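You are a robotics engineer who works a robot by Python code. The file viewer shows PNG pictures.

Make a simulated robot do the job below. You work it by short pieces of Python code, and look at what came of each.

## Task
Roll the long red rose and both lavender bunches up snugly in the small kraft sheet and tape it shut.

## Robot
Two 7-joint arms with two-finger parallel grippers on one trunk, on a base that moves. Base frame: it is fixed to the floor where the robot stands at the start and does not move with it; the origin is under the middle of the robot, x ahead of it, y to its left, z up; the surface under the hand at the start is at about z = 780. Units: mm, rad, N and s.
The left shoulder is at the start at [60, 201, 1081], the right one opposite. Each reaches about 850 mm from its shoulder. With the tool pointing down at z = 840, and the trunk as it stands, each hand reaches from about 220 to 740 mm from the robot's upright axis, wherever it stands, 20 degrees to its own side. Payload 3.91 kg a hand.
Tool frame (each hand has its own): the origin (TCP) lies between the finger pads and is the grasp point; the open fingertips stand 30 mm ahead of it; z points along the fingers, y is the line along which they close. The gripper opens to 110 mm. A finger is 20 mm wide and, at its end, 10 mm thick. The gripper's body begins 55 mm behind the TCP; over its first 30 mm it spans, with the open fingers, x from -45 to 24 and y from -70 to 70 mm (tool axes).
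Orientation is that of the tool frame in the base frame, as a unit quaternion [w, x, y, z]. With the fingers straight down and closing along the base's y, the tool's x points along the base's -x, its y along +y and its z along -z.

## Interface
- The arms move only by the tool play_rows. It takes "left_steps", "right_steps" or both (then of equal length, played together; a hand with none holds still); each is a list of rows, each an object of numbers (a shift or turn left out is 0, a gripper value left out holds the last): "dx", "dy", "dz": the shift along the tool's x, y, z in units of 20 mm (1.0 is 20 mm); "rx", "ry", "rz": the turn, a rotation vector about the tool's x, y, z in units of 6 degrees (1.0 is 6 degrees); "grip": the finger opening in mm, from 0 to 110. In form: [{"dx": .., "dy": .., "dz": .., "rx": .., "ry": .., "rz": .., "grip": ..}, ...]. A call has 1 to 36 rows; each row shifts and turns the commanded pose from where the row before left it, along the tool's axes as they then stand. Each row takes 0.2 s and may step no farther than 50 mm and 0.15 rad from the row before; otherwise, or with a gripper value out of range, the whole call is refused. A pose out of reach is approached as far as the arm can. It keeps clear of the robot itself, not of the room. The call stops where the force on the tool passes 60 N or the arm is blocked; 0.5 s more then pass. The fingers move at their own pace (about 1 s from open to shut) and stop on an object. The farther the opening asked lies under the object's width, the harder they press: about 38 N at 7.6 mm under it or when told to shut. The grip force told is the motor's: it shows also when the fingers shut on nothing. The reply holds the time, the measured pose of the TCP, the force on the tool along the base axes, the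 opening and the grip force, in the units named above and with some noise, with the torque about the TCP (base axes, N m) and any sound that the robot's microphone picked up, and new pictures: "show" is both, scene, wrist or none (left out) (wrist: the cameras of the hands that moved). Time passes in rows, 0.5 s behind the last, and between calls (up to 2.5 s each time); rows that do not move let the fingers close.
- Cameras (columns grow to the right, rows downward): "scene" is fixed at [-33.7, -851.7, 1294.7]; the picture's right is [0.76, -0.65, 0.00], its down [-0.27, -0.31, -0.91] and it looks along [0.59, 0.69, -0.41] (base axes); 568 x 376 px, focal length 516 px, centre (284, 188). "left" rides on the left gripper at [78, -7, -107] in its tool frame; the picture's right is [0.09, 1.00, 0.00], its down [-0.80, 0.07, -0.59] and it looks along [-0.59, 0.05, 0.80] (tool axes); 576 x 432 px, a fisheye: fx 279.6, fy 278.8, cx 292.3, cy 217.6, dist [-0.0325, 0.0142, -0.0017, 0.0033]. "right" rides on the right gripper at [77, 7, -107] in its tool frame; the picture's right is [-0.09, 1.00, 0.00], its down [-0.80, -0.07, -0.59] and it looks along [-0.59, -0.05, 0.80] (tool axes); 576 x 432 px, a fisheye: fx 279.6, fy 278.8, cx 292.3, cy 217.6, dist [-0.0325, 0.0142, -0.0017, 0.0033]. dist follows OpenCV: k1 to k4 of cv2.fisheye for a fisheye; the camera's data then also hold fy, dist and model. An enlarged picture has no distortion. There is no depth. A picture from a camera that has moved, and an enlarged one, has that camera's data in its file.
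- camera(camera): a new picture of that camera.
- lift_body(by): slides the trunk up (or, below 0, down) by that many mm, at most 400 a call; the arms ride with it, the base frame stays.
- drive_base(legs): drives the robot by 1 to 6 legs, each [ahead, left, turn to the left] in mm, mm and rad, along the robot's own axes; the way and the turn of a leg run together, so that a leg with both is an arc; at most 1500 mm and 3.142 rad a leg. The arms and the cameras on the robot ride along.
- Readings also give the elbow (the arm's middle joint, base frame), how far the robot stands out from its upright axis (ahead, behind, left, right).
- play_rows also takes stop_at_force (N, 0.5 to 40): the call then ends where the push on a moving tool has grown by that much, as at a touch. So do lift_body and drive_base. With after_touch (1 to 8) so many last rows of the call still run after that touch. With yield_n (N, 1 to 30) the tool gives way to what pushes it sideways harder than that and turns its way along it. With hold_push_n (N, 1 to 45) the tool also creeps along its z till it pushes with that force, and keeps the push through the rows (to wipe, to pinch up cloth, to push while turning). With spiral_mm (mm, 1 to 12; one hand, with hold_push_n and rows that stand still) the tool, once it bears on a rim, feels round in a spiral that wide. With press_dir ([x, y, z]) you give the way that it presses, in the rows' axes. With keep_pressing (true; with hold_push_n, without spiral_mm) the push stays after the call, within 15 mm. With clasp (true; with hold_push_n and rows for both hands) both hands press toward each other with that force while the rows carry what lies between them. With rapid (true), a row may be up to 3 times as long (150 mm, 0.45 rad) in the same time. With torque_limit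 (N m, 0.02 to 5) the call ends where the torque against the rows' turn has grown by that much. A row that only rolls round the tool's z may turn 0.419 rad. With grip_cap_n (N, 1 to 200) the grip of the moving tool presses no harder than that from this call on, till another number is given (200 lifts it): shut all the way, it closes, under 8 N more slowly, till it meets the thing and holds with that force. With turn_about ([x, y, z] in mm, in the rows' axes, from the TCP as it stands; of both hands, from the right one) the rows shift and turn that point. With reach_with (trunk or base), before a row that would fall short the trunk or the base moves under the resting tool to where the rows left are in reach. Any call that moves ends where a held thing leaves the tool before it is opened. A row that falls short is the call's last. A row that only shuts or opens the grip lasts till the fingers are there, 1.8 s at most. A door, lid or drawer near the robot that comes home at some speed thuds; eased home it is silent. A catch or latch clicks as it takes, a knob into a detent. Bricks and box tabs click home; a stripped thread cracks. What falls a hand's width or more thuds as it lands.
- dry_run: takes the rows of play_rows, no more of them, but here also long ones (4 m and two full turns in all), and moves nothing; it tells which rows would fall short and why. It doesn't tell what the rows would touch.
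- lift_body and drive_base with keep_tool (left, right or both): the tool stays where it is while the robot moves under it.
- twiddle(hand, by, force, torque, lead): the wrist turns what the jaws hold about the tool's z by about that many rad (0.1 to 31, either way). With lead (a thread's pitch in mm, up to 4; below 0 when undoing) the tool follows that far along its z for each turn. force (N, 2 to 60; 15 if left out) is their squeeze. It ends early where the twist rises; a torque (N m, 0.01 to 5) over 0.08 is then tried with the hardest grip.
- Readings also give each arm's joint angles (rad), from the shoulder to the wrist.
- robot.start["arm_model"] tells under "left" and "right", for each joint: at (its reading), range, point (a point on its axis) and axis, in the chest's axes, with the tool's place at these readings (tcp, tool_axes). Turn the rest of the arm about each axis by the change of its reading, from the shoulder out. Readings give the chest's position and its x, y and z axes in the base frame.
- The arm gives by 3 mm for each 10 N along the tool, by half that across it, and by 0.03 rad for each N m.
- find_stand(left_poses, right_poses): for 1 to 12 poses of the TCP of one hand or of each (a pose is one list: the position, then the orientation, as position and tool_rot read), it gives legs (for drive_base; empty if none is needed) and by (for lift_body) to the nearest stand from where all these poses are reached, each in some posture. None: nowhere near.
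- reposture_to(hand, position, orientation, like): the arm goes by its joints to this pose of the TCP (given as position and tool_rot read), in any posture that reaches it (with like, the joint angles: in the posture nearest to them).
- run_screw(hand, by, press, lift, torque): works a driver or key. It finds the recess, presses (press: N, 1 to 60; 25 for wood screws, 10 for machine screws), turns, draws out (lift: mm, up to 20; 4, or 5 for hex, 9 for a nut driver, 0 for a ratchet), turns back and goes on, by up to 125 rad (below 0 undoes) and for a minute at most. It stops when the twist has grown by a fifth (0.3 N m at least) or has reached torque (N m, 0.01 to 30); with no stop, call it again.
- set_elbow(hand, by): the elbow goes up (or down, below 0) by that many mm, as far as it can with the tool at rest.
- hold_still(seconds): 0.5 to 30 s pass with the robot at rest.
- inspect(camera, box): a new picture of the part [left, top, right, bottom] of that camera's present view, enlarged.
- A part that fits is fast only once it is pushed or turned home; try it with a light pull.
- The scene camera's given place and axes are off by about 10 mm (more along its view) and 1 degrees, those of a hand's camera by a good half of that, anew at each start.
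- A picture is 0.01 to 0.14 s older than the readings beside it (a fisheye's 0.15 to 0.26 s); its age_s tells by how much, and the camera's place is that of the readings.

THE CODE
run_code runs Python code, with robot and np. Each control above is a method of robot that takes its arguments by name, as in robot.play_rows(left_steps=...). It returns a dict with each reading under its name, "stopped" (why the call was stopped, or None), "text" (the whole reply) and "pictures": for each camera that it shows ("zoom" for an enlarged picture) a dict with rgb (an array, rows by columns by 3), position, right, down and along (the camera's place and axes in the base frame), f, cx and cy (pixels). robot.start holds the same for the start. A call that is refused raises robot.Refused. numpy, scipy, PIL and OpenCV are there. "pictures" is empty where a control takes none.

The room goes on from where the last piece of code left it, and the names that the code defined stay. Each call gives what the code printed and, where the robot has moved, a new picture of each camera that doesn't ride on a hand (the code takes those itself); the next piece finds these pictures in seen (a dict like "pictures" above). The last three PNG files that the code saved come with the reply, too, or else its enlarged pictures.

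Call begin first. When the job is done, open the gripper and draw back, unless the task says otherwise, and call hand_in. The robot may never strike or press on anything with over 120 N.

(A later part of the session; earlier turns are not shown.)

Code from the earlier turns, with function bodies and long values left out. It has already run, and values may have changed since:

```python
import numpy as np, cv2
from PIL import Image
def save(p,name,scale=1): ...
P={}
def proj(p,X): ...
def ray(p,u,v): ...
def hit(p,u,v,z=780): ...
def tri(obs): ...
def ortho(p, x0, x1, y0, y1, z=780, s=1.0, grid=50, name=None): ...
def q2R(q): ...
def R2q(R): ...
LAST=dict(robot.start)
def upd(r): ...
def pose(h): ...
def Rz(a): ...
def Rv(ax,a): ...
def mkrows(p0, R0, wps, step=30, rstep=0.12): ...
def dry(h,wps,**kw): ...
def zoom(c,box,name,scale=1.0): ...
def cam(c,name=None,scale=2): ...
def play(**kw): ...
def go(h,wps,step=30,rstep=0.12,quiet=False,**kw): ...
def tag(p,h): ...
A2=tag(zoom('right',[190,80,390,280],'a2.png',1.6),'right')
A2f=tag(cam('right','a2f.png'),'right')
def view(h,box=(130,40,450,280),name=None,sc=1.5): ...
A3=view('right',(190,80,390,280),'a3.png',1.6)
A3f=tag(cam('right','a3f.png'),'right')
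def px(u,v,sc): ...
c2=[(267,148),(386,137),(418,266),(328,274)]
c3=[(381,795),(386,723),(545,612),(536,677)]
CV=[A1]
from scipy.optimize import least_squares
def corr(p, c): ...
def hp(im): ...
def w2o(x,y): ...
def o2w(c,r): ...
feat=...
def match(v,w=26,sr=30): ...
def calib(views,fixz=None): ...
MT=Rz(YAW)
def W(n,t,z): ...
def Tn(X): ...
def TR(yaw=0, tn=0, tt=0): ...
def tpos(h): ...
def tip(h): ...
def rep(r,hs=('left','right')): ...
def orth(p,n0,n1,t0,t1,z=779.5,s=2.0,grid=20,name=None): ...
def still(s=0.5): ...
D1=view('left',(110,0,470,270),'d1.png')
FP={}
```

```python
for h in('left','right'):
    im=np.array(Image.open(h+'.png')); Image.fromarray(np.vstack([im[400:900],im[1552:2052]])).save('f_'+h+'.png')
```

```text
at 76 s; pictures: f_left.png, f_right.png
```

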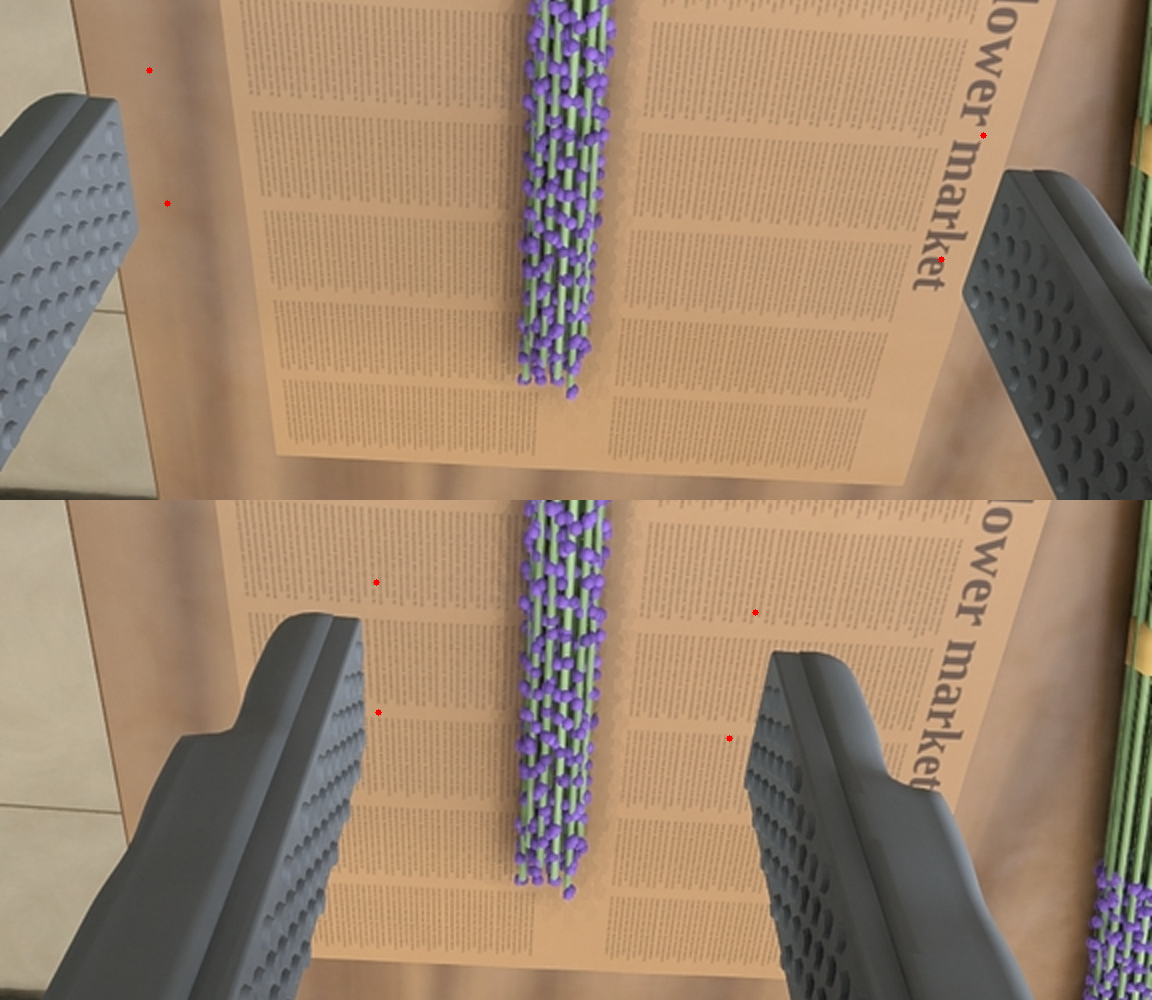

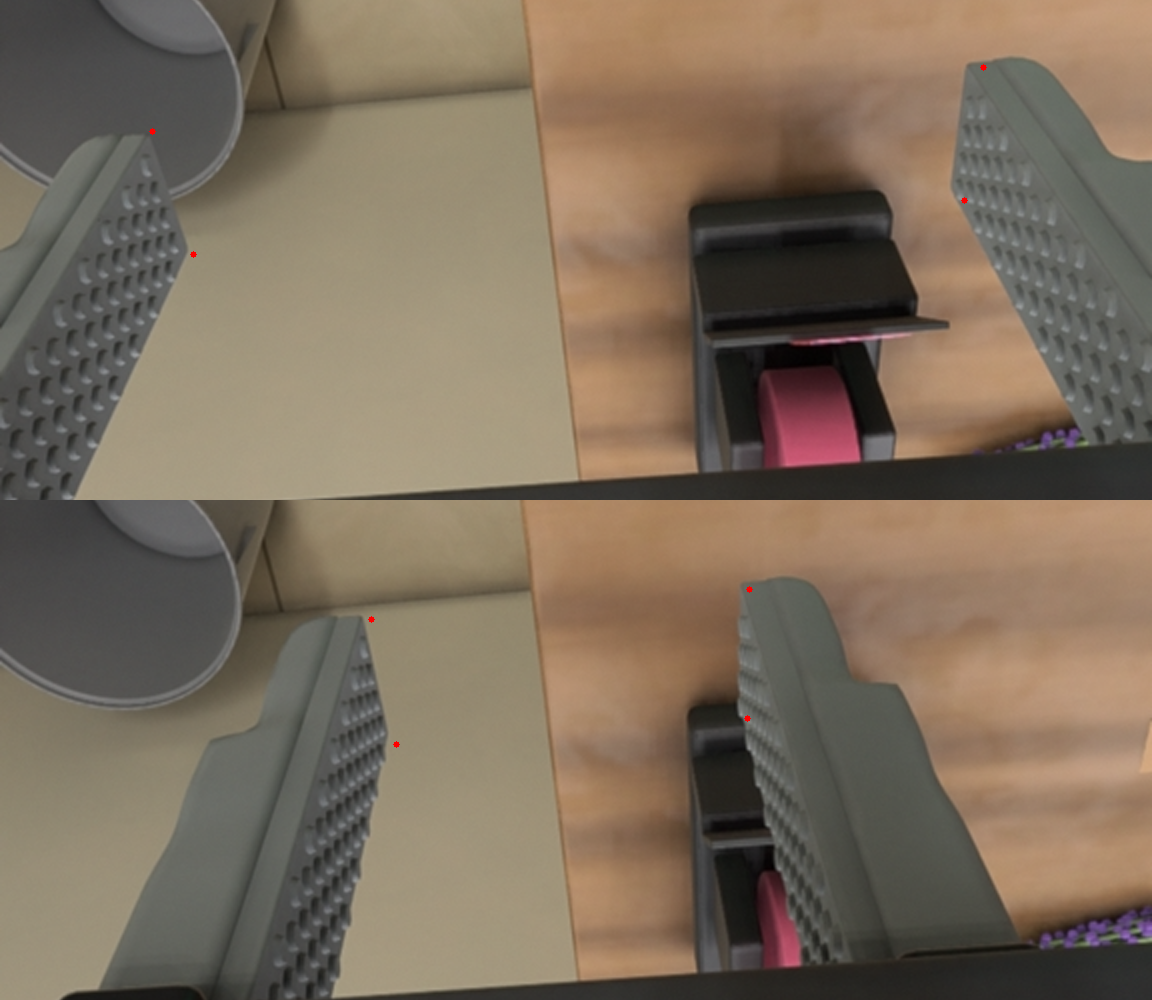

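```python
FC={('left',110):[(118,99),(137,233),(1004,170),(963,293)],('left',50):[(360,118),(364,250),(774,152),(746,278)],
    ('right',110):[(148,136),(188,252),(967,64),(951,190)],('right',50):[(362,116),(387,238),(741,83),(737,210)]}
def fres(h,c):
    o=[]
    for op in(110,50):
        z=FP[h,op]; q=corr(z,c)
        for (sx,sy),uv in zip([(1,-1),(-1,-1),(1,1),(-1,1)],FC[h,op]):
            u=proj(q,z['tp']+z['tR']@np.array([10*sx,sy*(z['op']/2+0.2),30])); o+=list((u-np.array(px(uv[0],uv[1]+400,2)))*0.28)
    return o
LV=[D1]
for p,R in [((560,-250,960),TR(-90)),((540,-240,1000),TR(0)),((560,-230,940),TR(-40)),((580,-240,1000),TR(60)),((560,-220,980),TR(0,20))]:
    go('left',[(W(*p),R,110)],quiet=True); still(); LV.append(view('left',(110,0,470,270)))
def calib2(h,views,fixz):
    M=[match(v,sr=44) for v in views]; print([len(m) for m in M])
    def res(x,full=False):
        c=x[:6]; z=x[6]; pts=x[7:].reshape(-1,2); o=[]
        for v,m in zip(views,M):
            q=corr(v,c)
            for i,uv in m.items(): o+=list(hit(q,*uv,z)[:2]-pts[i])
        f=fres(h,c)
        if full: return np.std(o),np.std(f)
        o+=list(np.array(f)*2)+list(c[:3]/6*0.7)+list(c[3:]/0.01*0.7)+[(z-fixz)*2]+list((x[7:]-x0[7:])*0.01)
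        return np.array(o)
    x0=np.r_[np.zeros(6),780,np.array(feat,float).ravel()]
    s=least_squares(res,x0,x_scale=np.r_[1,1,1,.003,.003,.003,np.ones(len(x0)-6)],loss='soft_l1'); print(s.x[:7].round(4),res(x0,True),res(s.x,True))
    return s.x
xr=calib2('right',CV+[A2f,A3f],781.3)
cl=least_squares(lambda c:np.r_[np.array(fres('left',c))*2,c[:3]/6*0.7,c[3:]/0.01*0.7],np.zeros(6),x_scale=[1,1,1,.003,.003,.003]).x; print(cl.round(4))
LVc=[corr(v,cl) for v in LV]
ims=[orth(v,420,720,-400,-100,s=1.4,grid=50) for v in LVc]
Image.fromarray(np.vstack([np.hstack(ims[:3]),np.hstack(ims[3:])])).save('o.png')
```

```text
[11, 12, 11, 12, 11, 11, 5]
[ 2.9493e+00  5.3940e-01 -4.6017e+00 -3.5000e-03 -7.7000e-03  1.9000e-03
  7.7946e+02] (np.float64(3.060008801042872), np.float64(0.733301929947749)) (np.float64(2.5668584205452136), np.float64(0.7806611604364695))
[-3.64000e-01 -1.52850e+00  1.12307e+01 -8.50000e-03 -5.10000e-03
 -8.10000e-03]
at 90 s; pictures: scene, o.png
```

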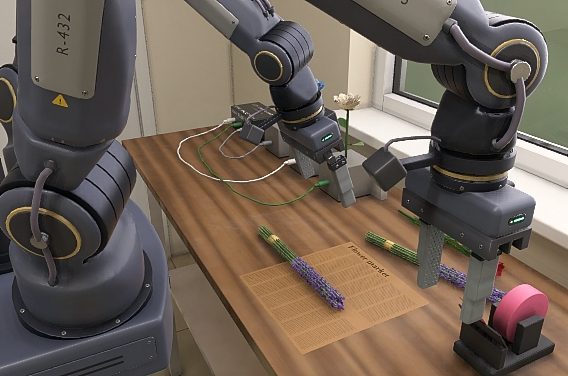

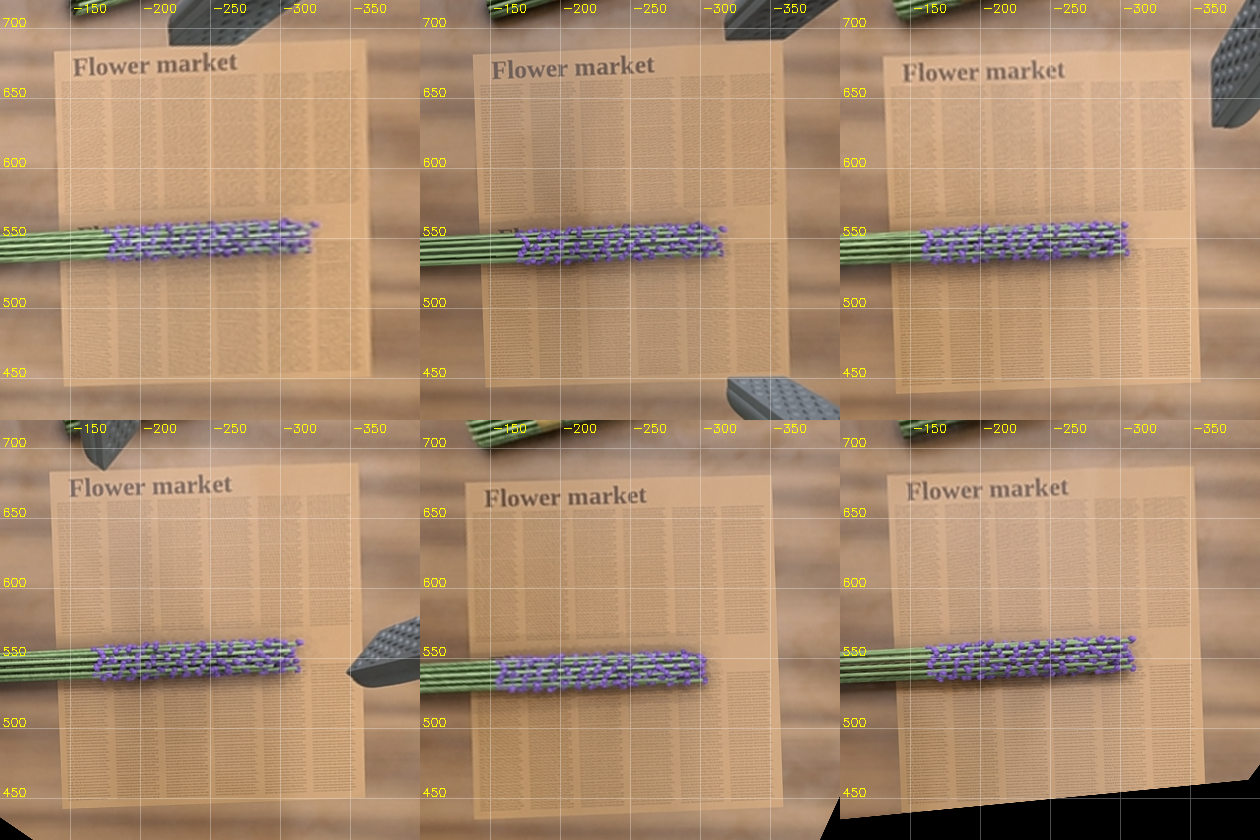

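```python
TC=[[(54,52),(365,39),(371,376),(64,386)],[(473,55),(783,41),(790,377),(486,387)],[(883,57),(1191,50),(1200,382),(896,393)],[(50,473),(358,463),(365,797),(63,808)],[(465,483),(771,475),(783,806),(474,819)],[(887,476),(1193,466)]]
ML=[]
for k,(v,cs) in enumerate(zip(LVc,TC)):
    ML.append({i:proj(v,W(720-(r-420*(k//3))/1.4,-100-(c-420*(k%3))/1.4,779.5)) for i,(c,r) in enumerate(cs)})
def calib3(h,views,M,p0,fixz):
    def res(x,full=False):
        c=x[:6]; z=x[6]; pts=x[7:].reshape(-1,2); o=[]
        for v,m in zip(views,M):
            q=corr(v,c)
            for i,uv in m.items(): o+=list(hit(q,*uv,z)[:2]-pts[i])
        f=fres(h,c)
        if full: return np.median(np.abs(o)).round(2),np.std(f).round(2)
        return np.array(o+list(np.array(f)*2)+list(c[:3]/6*0.7)+list(c[3:]/0.01*0.7)+[(z-fixz)*2]+list((x[7:]-x0[7:])*0.01))
    x0=np.r_[np.zeros(6),780,np.array(p0,float).ravel()]
    s=least_squares(res,x0,x_scale=np.r_[1,1,1,.003,.003,.003,np.ones(len(x0)-6)],loss='cauchy',f_scale=2); print(s.x[:7].round(4),res(x0,True),res(s.x,True))
    return s.x
xl=calib3('left',LV,ML,[W(682,-136,0)[:2],W(688,-355,0)[:2],W(450,-360,0)[:2],W(444,-142,0)[:2]],779.5)
print([Tn(np.r_[p,0]).round(1) for p in xl[7:].reshape(-1,2)])
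vs=CV+[A2f,A3f]
xr=calib3('right',vs,[match(v,sr=16) for v in vs],feat,781)
CAL={'left':xl[:6],'right':xr[:6]}
def cv_(p): return corr(p,CAL[p['hand']])
def vw(h,box=(110,0,470,270),name=None,sc=1.5): return cv_(view(h,box,name,sc))
def vf(h,name=None,sc=1.5): return cv_(tag(cam(h,name,sc),h))
TP=[]
for a,b in zip(c2,c3):
    X,e=tri([(cv_(A2),*px(*a,1.6)),(cv_(A3),*px(*b,1.6))]); print(Tn(X).round(1),np.round(e,1)); TP.append(X)
```

```text
[-1.027600e+00  2.395600e+00  9.960700e+00  1.340000e-02  3.700000e-03
  3.100000e-03  7.795322e+02] (np.float64(4.32), np.float64(3.3)) (np.float64(0.59), np.float64(0.65))
[array([ 677.9, -137.8,    0. ]), array([ 683.8, -356.8,    0. ]), array([ 445. , -362.3,    0. ]), array([ 439.7, -143.4,    0. ])]
[ 1.83810e+00  8.33000e-01 -3.83860e+00 -3.20000e-03 -3.90000e-03
  2.30000e-03  7.77329e+02] (np.float64(1.24), np.float64(0.73)) (np.float64(0.47), np.float64(0.55))
[ 602.9 -505.3  902.4] [2.1 2.1]
[ 603.3 -481.4  901.2] [2. 2.]
[ 646.5 -482.2  847.6] [1.8 1.8]
[ 646.4 -506.   847.9] [1.7 1.7]
at 90 s; pictures: none, as the robot has not moved
```

```python
dry('left',[(W(480,20,900),TR(-90,0,-35))])
r=go('left',[(W(500,-20,980),TR(-90)),(W(480,20,900),TR(-90,0,-35)),(W(480,20,850),TR(-90,0,-35))])
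r=go('right',[(W(470,-400,980),TR(45),40),(W(452,-255,900),TR(91.5),40),(W(452,-255,822),TR(91.5),40)])
still()
E1=vw('right',(190,100,390,280),'e1.png',1.3)
E2=vw('left',(190,100,390,280),'e2.png',1.3)
```

```text
every row is in reach
t=95.5 stop=None
 left tcp=[481.   20.6 850. ] tip=[481.1   3.3 825.5] F=[ 0.4 -0.1  1. ] op=110.3 gf=0.2
t=100.0 stop=None
 right tcp=[ 452.7 -256.1  820.7] tip=[ 452.9 -256.3  790.7] F=[0.7 0.2 0.2] op=39.9 gf=0.1
at 101 s; pictures: scene, e1.png, e2.png
```

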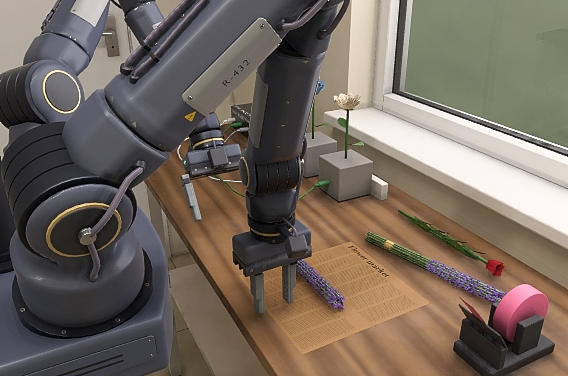

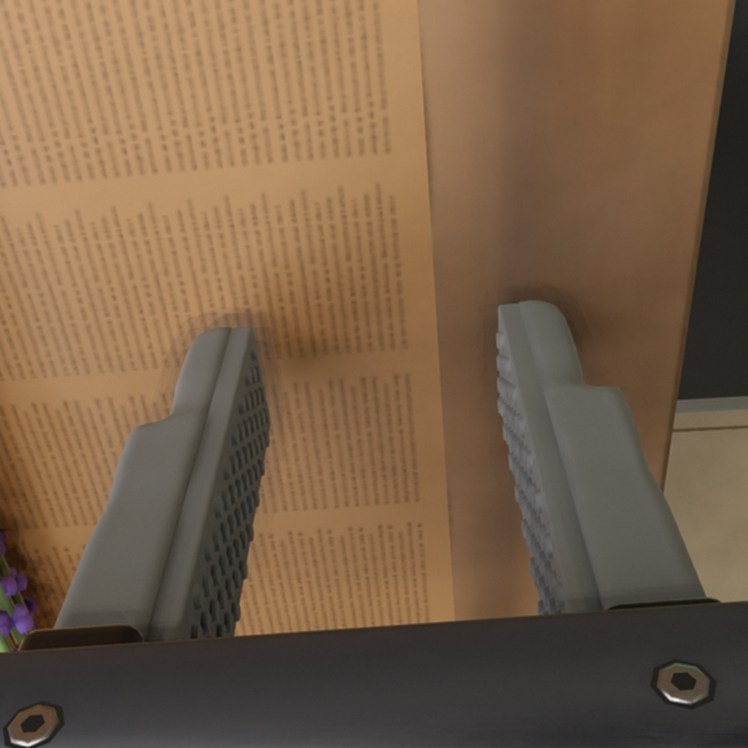

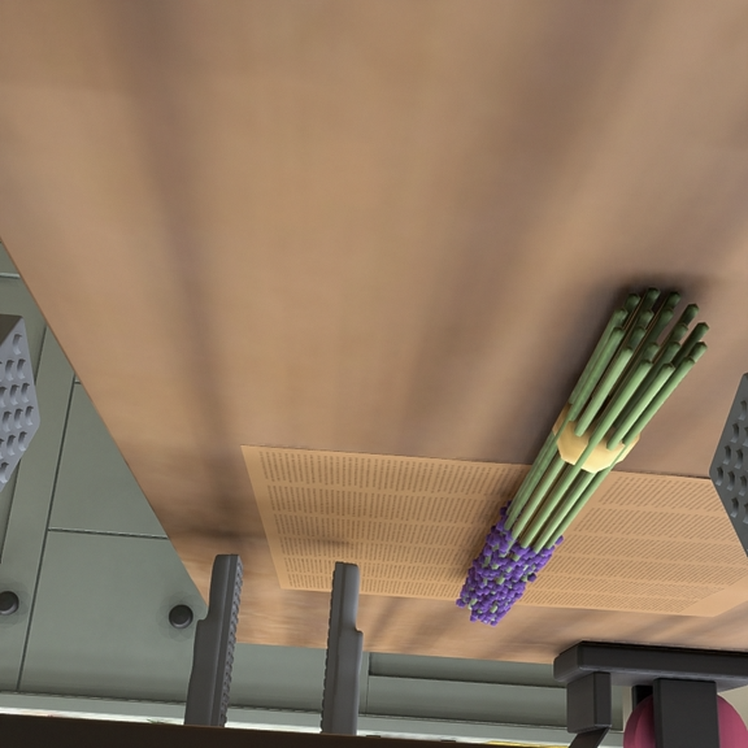

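```python
def look(h,X,half=60,name=None,size=640,up=(0,0,1)):
    # enlarged, upright picture round the table point X (n,t,z), half = half width in mm
    Xw=W(*X)
    if h=='scene': f=P['scene']
    else: f=cv_(tag(cam(h),h))
    d=np.linalg.norm(Xw-f['position']); u=proj(f,Xw); hw=max(f['f']*np.arctan(half/d)*1.15,f['rgb'].shape[1]/14)
    Hh,Ww=f['rgb'].shape[:2]
    box=[max(0,u[0]-hw),max(0,u[1]-hw),min(Ww,u[0]+hw),min(Hh,u[1]+hw)]
    z=zoom(h,box,None)
    if h!='scene': z=cv_(tag(z,h))
    al=(Xw-z['position'])/d; upw=MT@np.array(up,float); rt=np.cross(al,upw); rt/=np.linalg.norm(rt); dn=np.cross(al,rt)
    q=dict(position=z['position'],right=rt,down=dn,along=al,f=size/2*d/half,cx=(size-1)/2,cy=(size-1)/2)
    U,V_=np.meshgrid(np.arange(size),np.arange(size))
    D=al+((U-q['cx'])/q['f'])[...,None]*rt+((V_-q['cy'])/q['f'])[...,None]*dn
    uv=proj(z,z['position']+D*100).astype(np.float32)
    q['rgb']=cv2.remap(z['rgb'],uv[...,0],uv[...,1],cv2.INTER_CUBIC)
    if name: save(q,name)
    return q
def mos(qs,name):
    Image.fromarray(np.hstack([q['rgb'] for q in qs])).save(name)
r=go('right',[(W(452,-255,806),None)],step=1.5,stop_at_force=3)
r=play(right_steps=[dict(grip=g) for g in np.linspace(40,20,11)]+[{}],hold_push_n=6); rep(r,['right'])
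mos([look('left',(465,-200,790),70),look('right',(452,-255,790),50,up=(1,0,0))],'m.png')
```

```text
t=102.8 stop=stopped in row 9 (right hand): the force on the tool changed by as much as was asked; the commanded pose now lies on the row's line, as far along as the tool got
 right tcp=[ 451.8 -255.1  812.3] tip=[ 452.  -255.3  782.3] F=[1.  0.2 1.5] op=40.1 gf=0.1
 stopped in row 9 (right hand): the force on the tool changed by as much as was asked; the commanded pose now lies on the row's line, as far along as the tool got
t=105.6 stop=None
 right tcp=[ 453.6 -256.   810.9] tip=[ 453.9 -256.1  780.9] F=[1.3 0.3 4.5] op=20.3 gf=1.3
 left_mean force: [-0.1, -0.05, -0.04]
 right_mean force: [0.95, -0.2, 5.63]
at 106 s; pictures: scene, m.png
```

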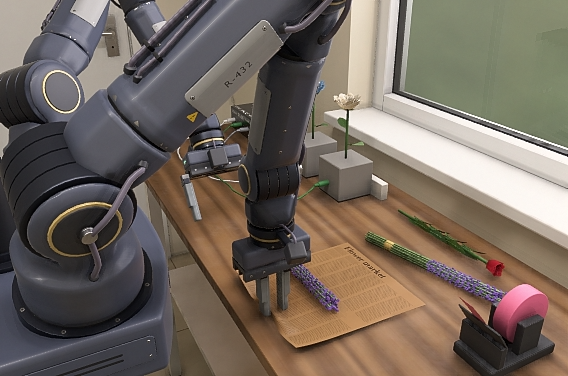

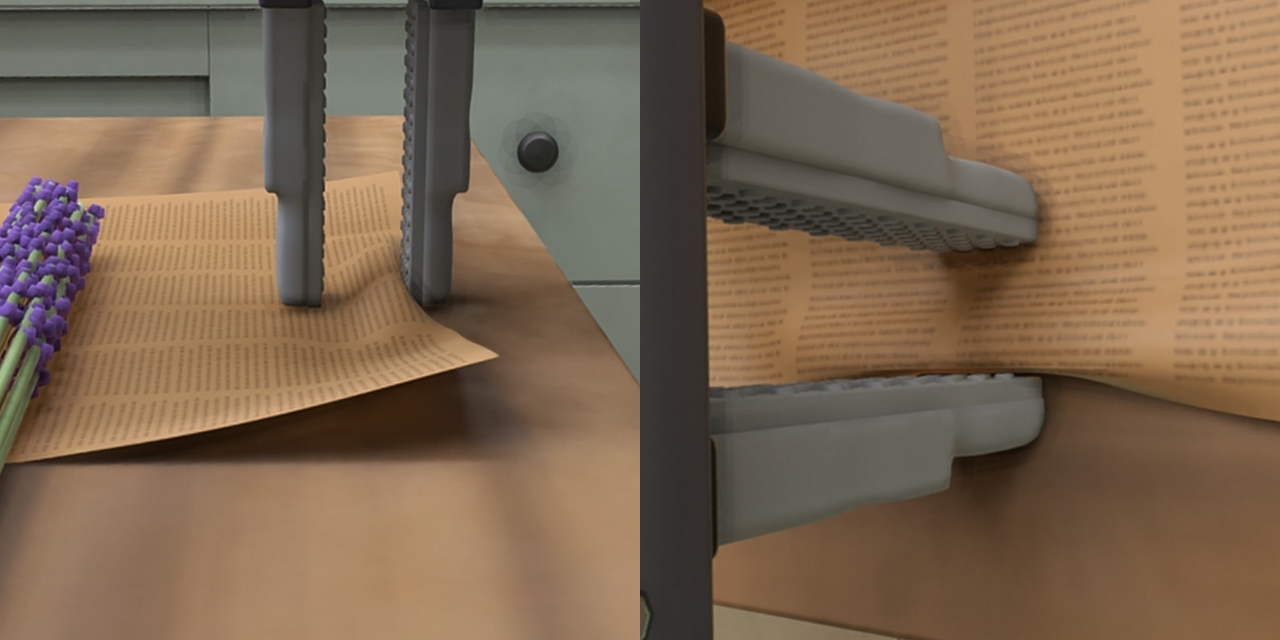

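```python
r=play(right_steps=[dict(grip=g) for g in np.linspace(20,8,7)]+[{}],hold_push_n=5); rep(r,['right'])
mos([look('left',(465,-200,800),80),look('right',(452,-255,790),50,up=(1,0,0))],'m1.png')
r=play(right_steps=[dict(grip=g) for g in np.linspace(8,0,5)]+[{}]*3,grip_cap_n=15); rep(r,['right'])
mos([look('left',(465,-200,800),80),look('right',(452,-255,790),50,up=(1,0,0))],'m2.png')
```

```text
t=108.5 stop=None
 right tcp=[ 451.3 -255.2  811.1] tip=[ 451.5 -255.4  781.1] F=[0.8 0.1 4.3] op=7.0 gf=0.0
 left_mean force: [0.02, -0.05, -0.11]
 right_mean force: [0.83, -0.3, 5.15]
t=111.9 stop=None
 right tcp=[ 451.7 -255.5  811.1] tip=[ 451.8 -255.7  781.1] F=[0.6 0.6 3.6] op=1.7 gf=15.2
 left_mean force: [0.02, 0.04, 0.19]
 right_mean force: [0.07, 0.19, 4.76]
at 112 s; pictures: scene, m1.png, m2.png
```

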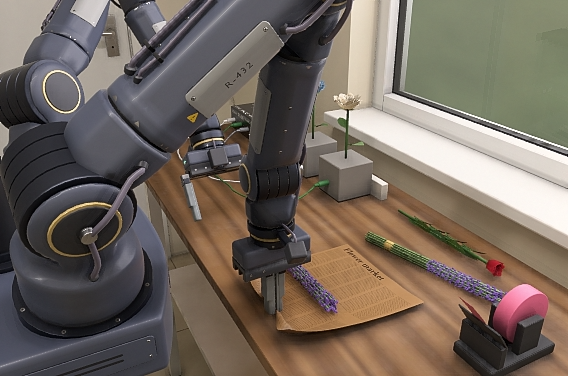

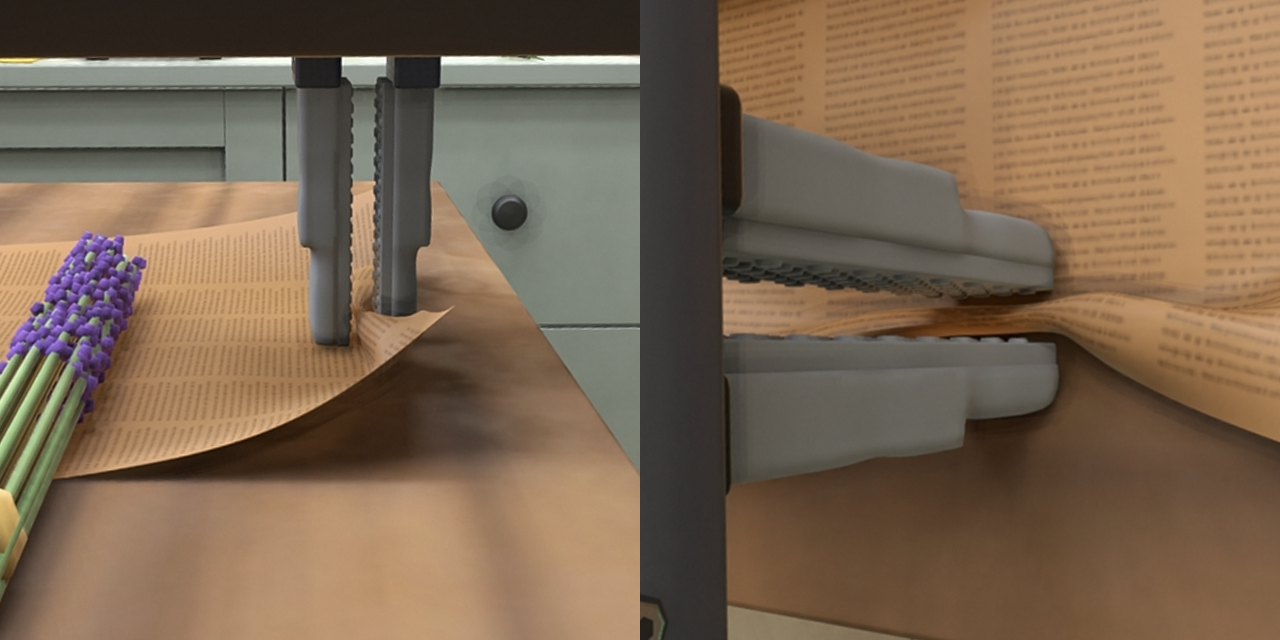

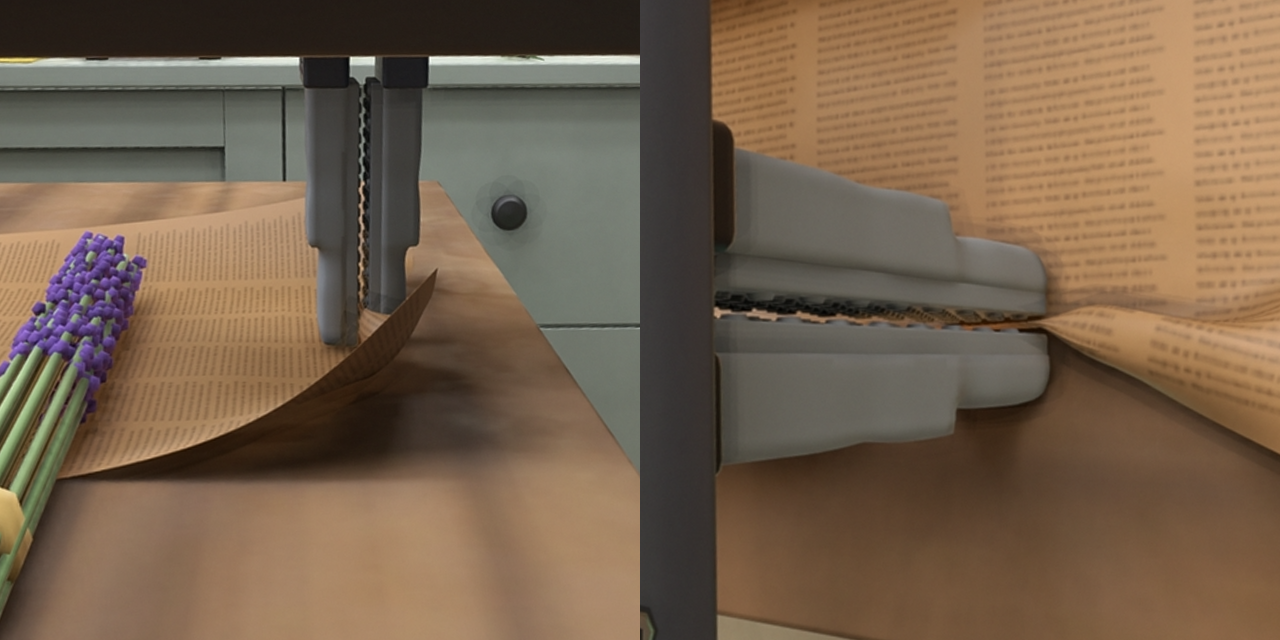

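```python
r=go('right',[(W(455,-255,825),None),(W(475,-255,855),None)],step=6)
mos([look('left',(500,-200,810),100),look('scene',(520,-255,800),170)],'m1.png')
r=go('right',[(W(455,-255,825),None)],step=6)
r=play(right_steps=[dict(grip=30)]+[{}]*2); 
r=go('right',[(W(450,-255,900),None)],step=15); still(1)
mos([look('left',(500,-200,810),100),look('right',(470,-255,790),90,up=(1,0,0))],'m2.png')
```

```text
t=114.4 stop=None
 right tcp=[ 476.5 -254.6  852.5] tip=[ 476.5 -254.8  822.5] F=[-0.1  0.6 -0.1] op=1.7 gf=15.6
t=116.1 stop=None
 right tcp=[ 453.9 -255.2  826.2] tip=[ 453.9 -255.4  796.2] F=[-0.3  0.4  0.8] op=1.7 gf=15.4
t=118.8 stop=None
 right tcp=[ 450.5 -255.   899.2] tip=[ 450.5 -255.2  869.2] F=[-0.  -0.3  0.3] op=29.7 gf=0.0
at 120 s; pictures: scene, m1.png, m2.png
```

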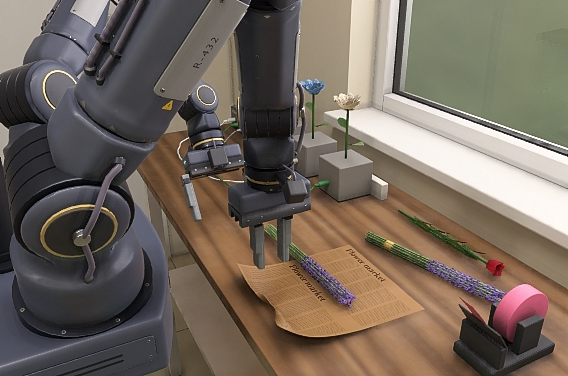

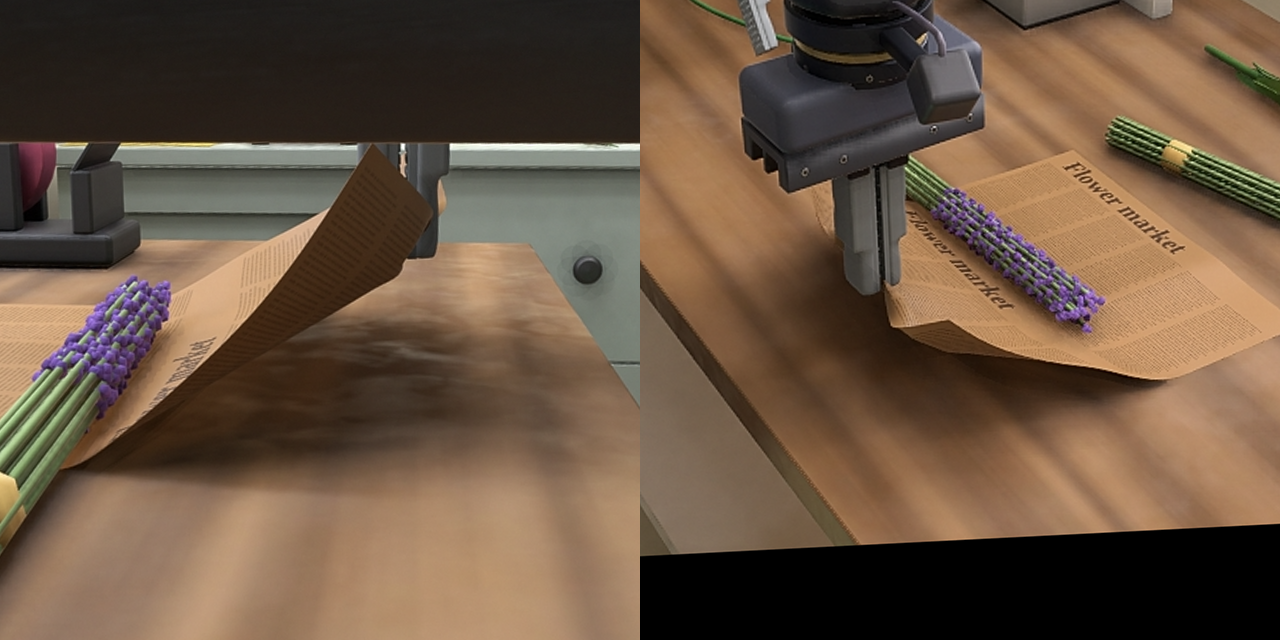

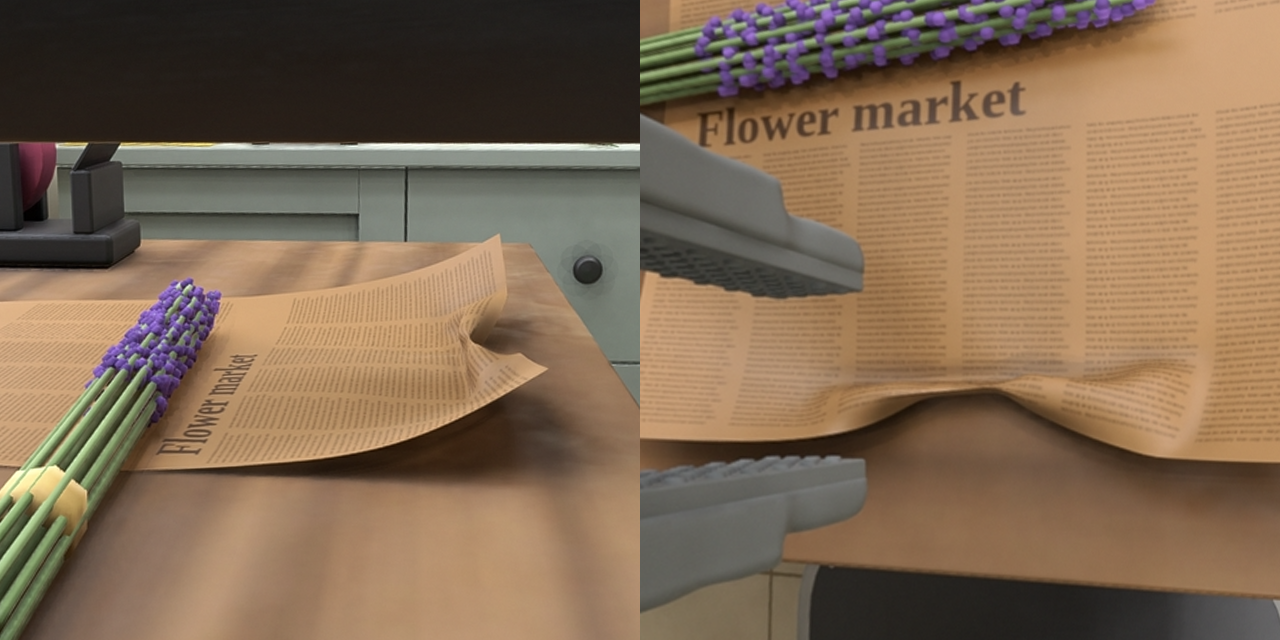

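```python
r=go('left',[(W(480,20,900),None),(W(500,40,980),TR(-90),60)])
r=go('right',[(W(500,-280,980),TR(45),110),(W(540,-260,1010),TR(0))]); still()
G1=vw('right')
r=go('right',[(W(730,-260,990),TR(0))]); still()
G2=vw('right')
orth(G1,400,700,-460,0,z=790,s=2.5,name='o1.png')
orth(G2,680,920,-460,0,z=788,s=2.5,name='o2.png')
```

```text
t=122.5 stop=None
 left tcp=[498.1  38.2 979. ] tip=[498.1  38.3 949. ] F=[-0.1  0.4  0.5] op=59.9 gf=0.0
t=125.7 stop=None
 right tcp=[ 538.6 -260.9 1010.5] tip=[ 538.7 -260.9  980.5] F=[ 0.4 -0.8  0.9] op=109.6 gf=0.1
t=128.2 stop=None
 right tcp=[ 731.4 -259.2  992.7] tip=[ 731.4 -259.1  962.7] F=[ 0.3  0.1 -0.5] op=109.6 gf=0.1
at 129 s; pictures: scene, o1.png, o2.png
```

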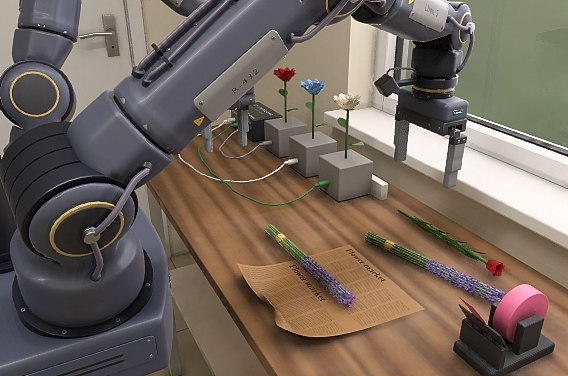

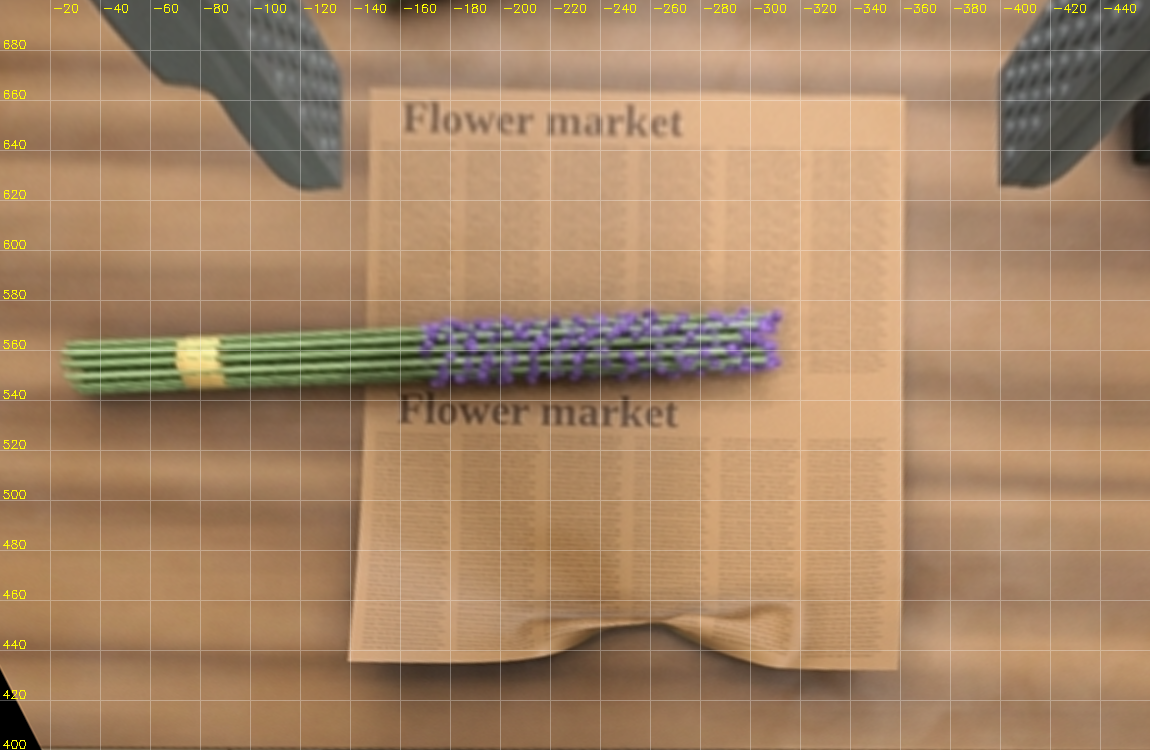

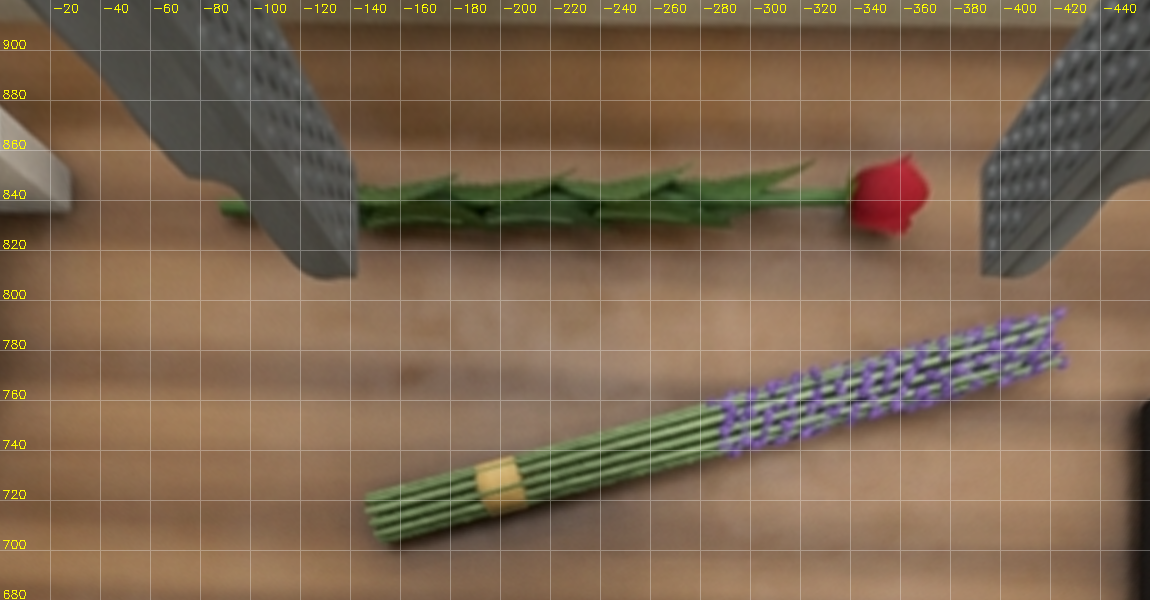

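```python
# sill front edge: seen in A3f (right cam) and the scene cam
a=cv_(A3f)
for uv in [(1098,100),(1030,290),(955,480)]:
    print([Tn(hit(a,*px(*uv,2),z)).round(0) for z in (820,850,880,910)])
for uv in [(720,290),(900,372),(1100,462)]:
    print('scene',[Tn(hit(P['scene'],*px(*uv,2),z)).round(0) for z in (820,850,880,910)])
print('table back edge',Tn(hit(a,*px(1000,200,2),780)),Tn(hit(P['scene'],*px(1000,492,2),780)))
for tn in (0,8,12,16):
    dry('right',[(W(790,-270,900),TR(90,tn)),(W(840-30*np.sin(np.radians(tn)),-270,812),TR(90,tn))])
look('scene',(840,-230,790),150,'m1.png',size=900);
```

```text
[array([ 945., -214.,  820.]), array([ 910., -223.,  850.]), array([ 876., -232.,  880.]), array([ 841., -240.,  910.])]
[array([ 931., -366.,  820.]), array([ 897., -359.,  850.]), array([ 864., -352.,  880.]), array([ 831., -345.,  910.])]
[array([ 943., -541.,  820.]), array([ 909., -516.,  850.]), array([ 874., -491.,  880.]), array([ 839., -466.,  910.])]
scene [array([956., 265., 820.]), array([907., 196., 850.]), array([858., 126., 880.]), array([809.,  57., 910.])]
scene [array([983., -53., 820.]), array([ 932., -102.,  850.]), array([ 881., -152.,  880.]), array([ 830., -201.,  910.])]
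scene [array([1005., -295.,  820.]), array([ 952., -329.,  850.]), array([ 900., -363.,  880.]), array([ 848., -397.,  910.])]
table back edge [ 910.41068683 -313.86531706  780.        ] [ 936.39011272 -247.07228447  780.        ]
right hand would fall short: row 5 (row 5: joint 4 at its end (1 is at the shoulder); short by 6.0 mm and 0.0 rad; no clear posture reaches the last pose from here; it does with the base 100.0 mm ahead and 0.0 to the left; it does with the tool turned by [-0.07, -0.262, 0.0] rad about the base axes; with reach_with the robot looks for a place from which the rows are in reach)
every row is in reach
every row is in reach
every row is in reach
at 129 s; pictures: scene, m1.png
```

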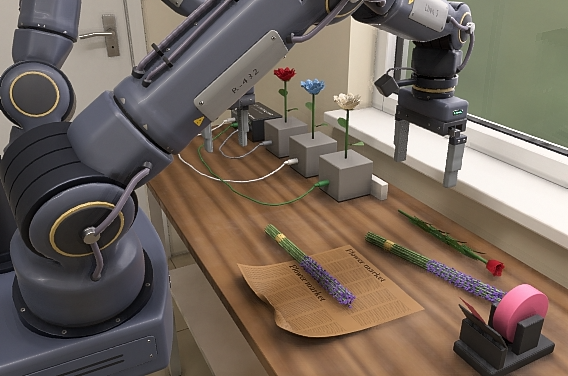

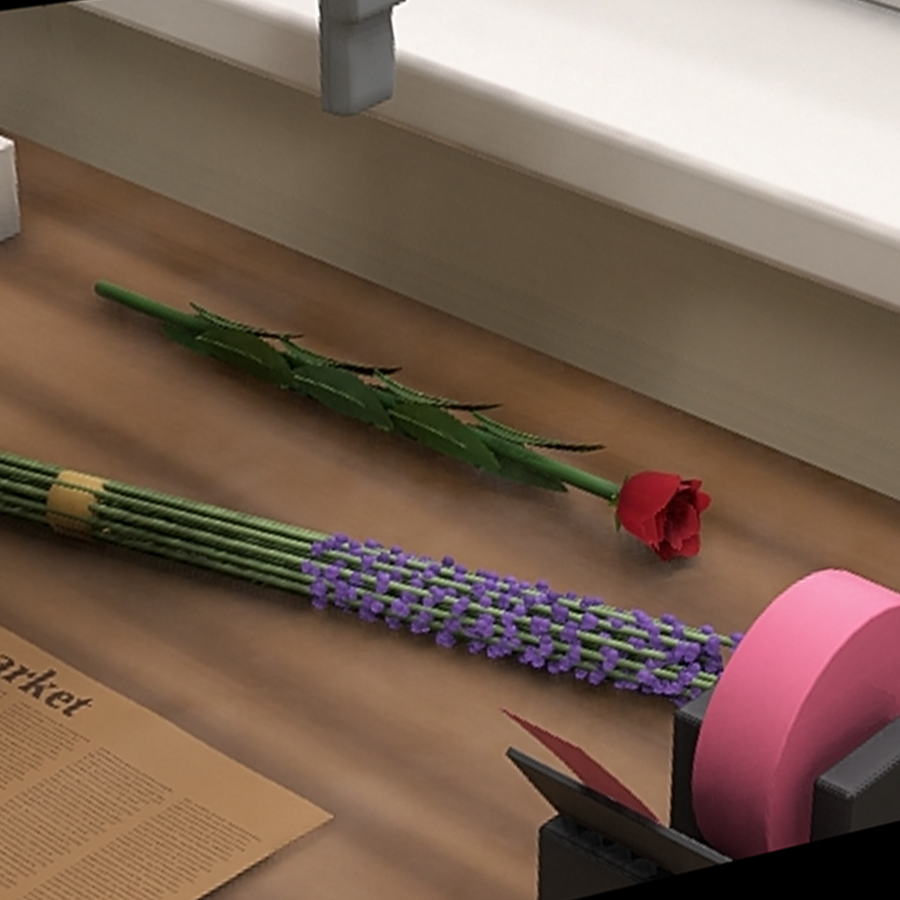

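```python
r=go('right',[(W(770,-300,970),TR(80,8))]); still()
H1=vf('right','h1.png',2)
r=go('right',[(W(740,-300,900),TR(80,8))]); still()
H2=vf('right','h2.png',2)
```

```text
t=131.9 stop=None
 right tcp=[ 768.6 -300.2  968.8] tip=[ 772.7 -300.3  939.1] F=[0.2 0.3 0.4] op=109.6 gf=0.2
t=133.5 stop=None
 right tcp=[ 740.5 -300.2  900.2] tip=[ 744.6 -300.3  870.5] F=[-0.2  0.   0.4] op=109.6 gf=0.0
at 134 s; pictures: scene, h1.png, h2.png
```

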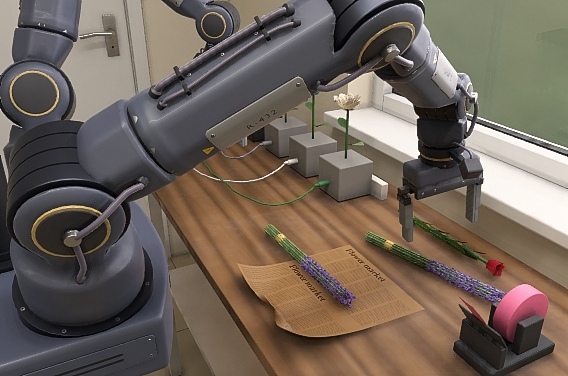

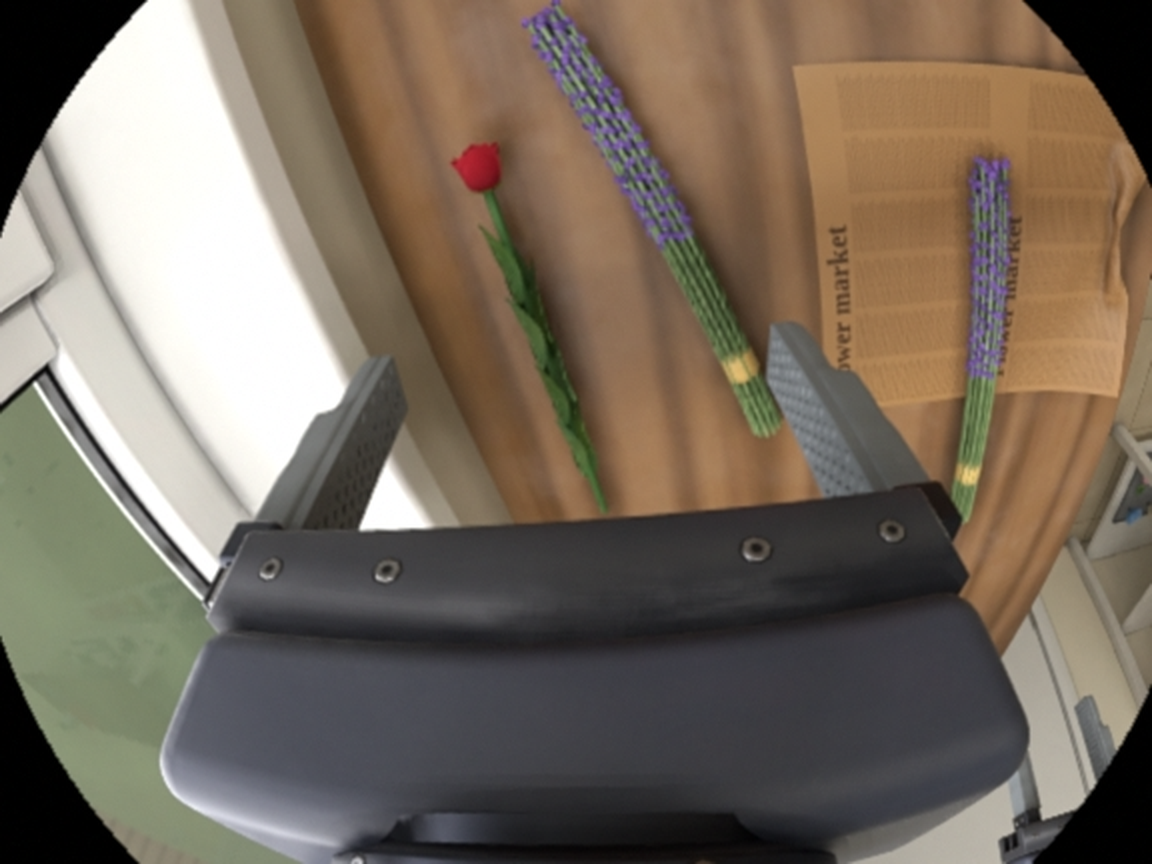

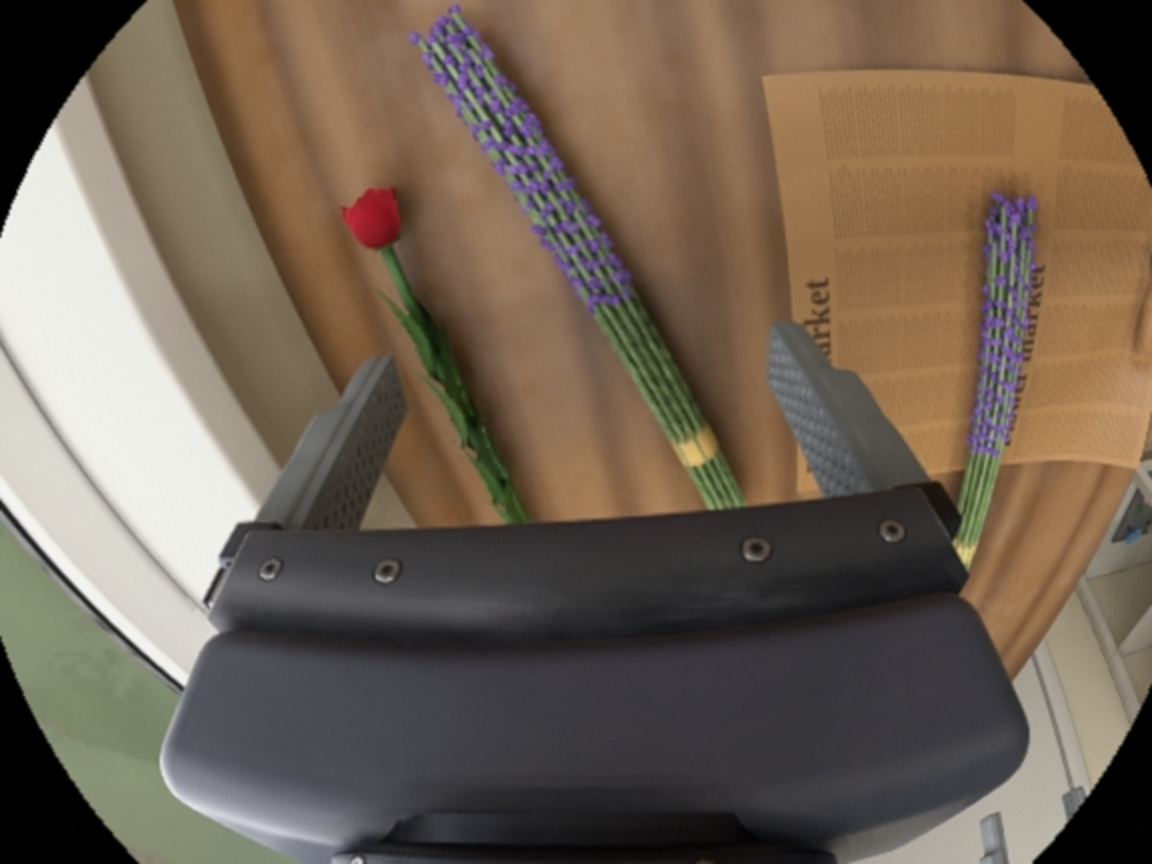

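```python
def line_nz(obs):
    A=[];b=[]
    for p,u,v in obs:
        d=Tn(ray(p,u,v)); o=Tn(p['position']); nn=np.array([d[2],-d[0]]); nn/=np.linalg.norm(nn)
        A.append(nn); b.append(nn@o[[0,2]])
    x=np.linalg.lstsq(np.array(A),np.array(b),rcond=None)[0]; return x.round(1),(np.array(A)@x-b).round(1)
print('sill top edge',line_nz([(H1,*px(252,180,2)),(H2,*px(115,255,2)),(H2,*px(200,412,2)),(a,*px(1030,290,2))]))
print('sill low edge',line_nz([(H1,*px(285,180,2)),(H2,*px(160,255,2))]))
print('back edge',Tn(hit(H1,*px(365,180,2),780)))
for nm,o1,o2 in [('rose neck',(486,192),(385,247)),('lav2 band',(740,368),(697,447))]:
    X,e=tri([(H1,*px(*o1,2)),(H2,*px(*o2,2))]); print(nm,Tn(X).round(1),e)
for z in (783,788,793): print(z,Tn(hit(H1,*px(604,510,2),z)).round(1),Tn(hit(H1,*px(486,192,2),z)).round(1))
```

```text
sill top edge (array([889.4, 881.2]), array([ 10.1,   3.6,   4.3, -17.8]))
sill low edge (array([910.7, 849.8]), array([-0., -0.]))
back edge [ 910.49283852 -364.62098545  780.        ]
rose neck [ 835.7 -334.9  795.3] [0.023507344707647676, 0.023507344707657404]
lav2 band [ 723.2 -197.1  789.3] [0.6442312662455028, 0.6442312662454568]
783 [837.8 -86.4 783. ] [ 840.3 -333.1  783. ]
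788 [836.  -91.3 788. ] [ 838.4 -333.8  788. ]
793 [834.2 -96.3 793. ] [ 836.6 -334.6  793. ]
at 134 s; pictures: none, as the robot has not moved
```

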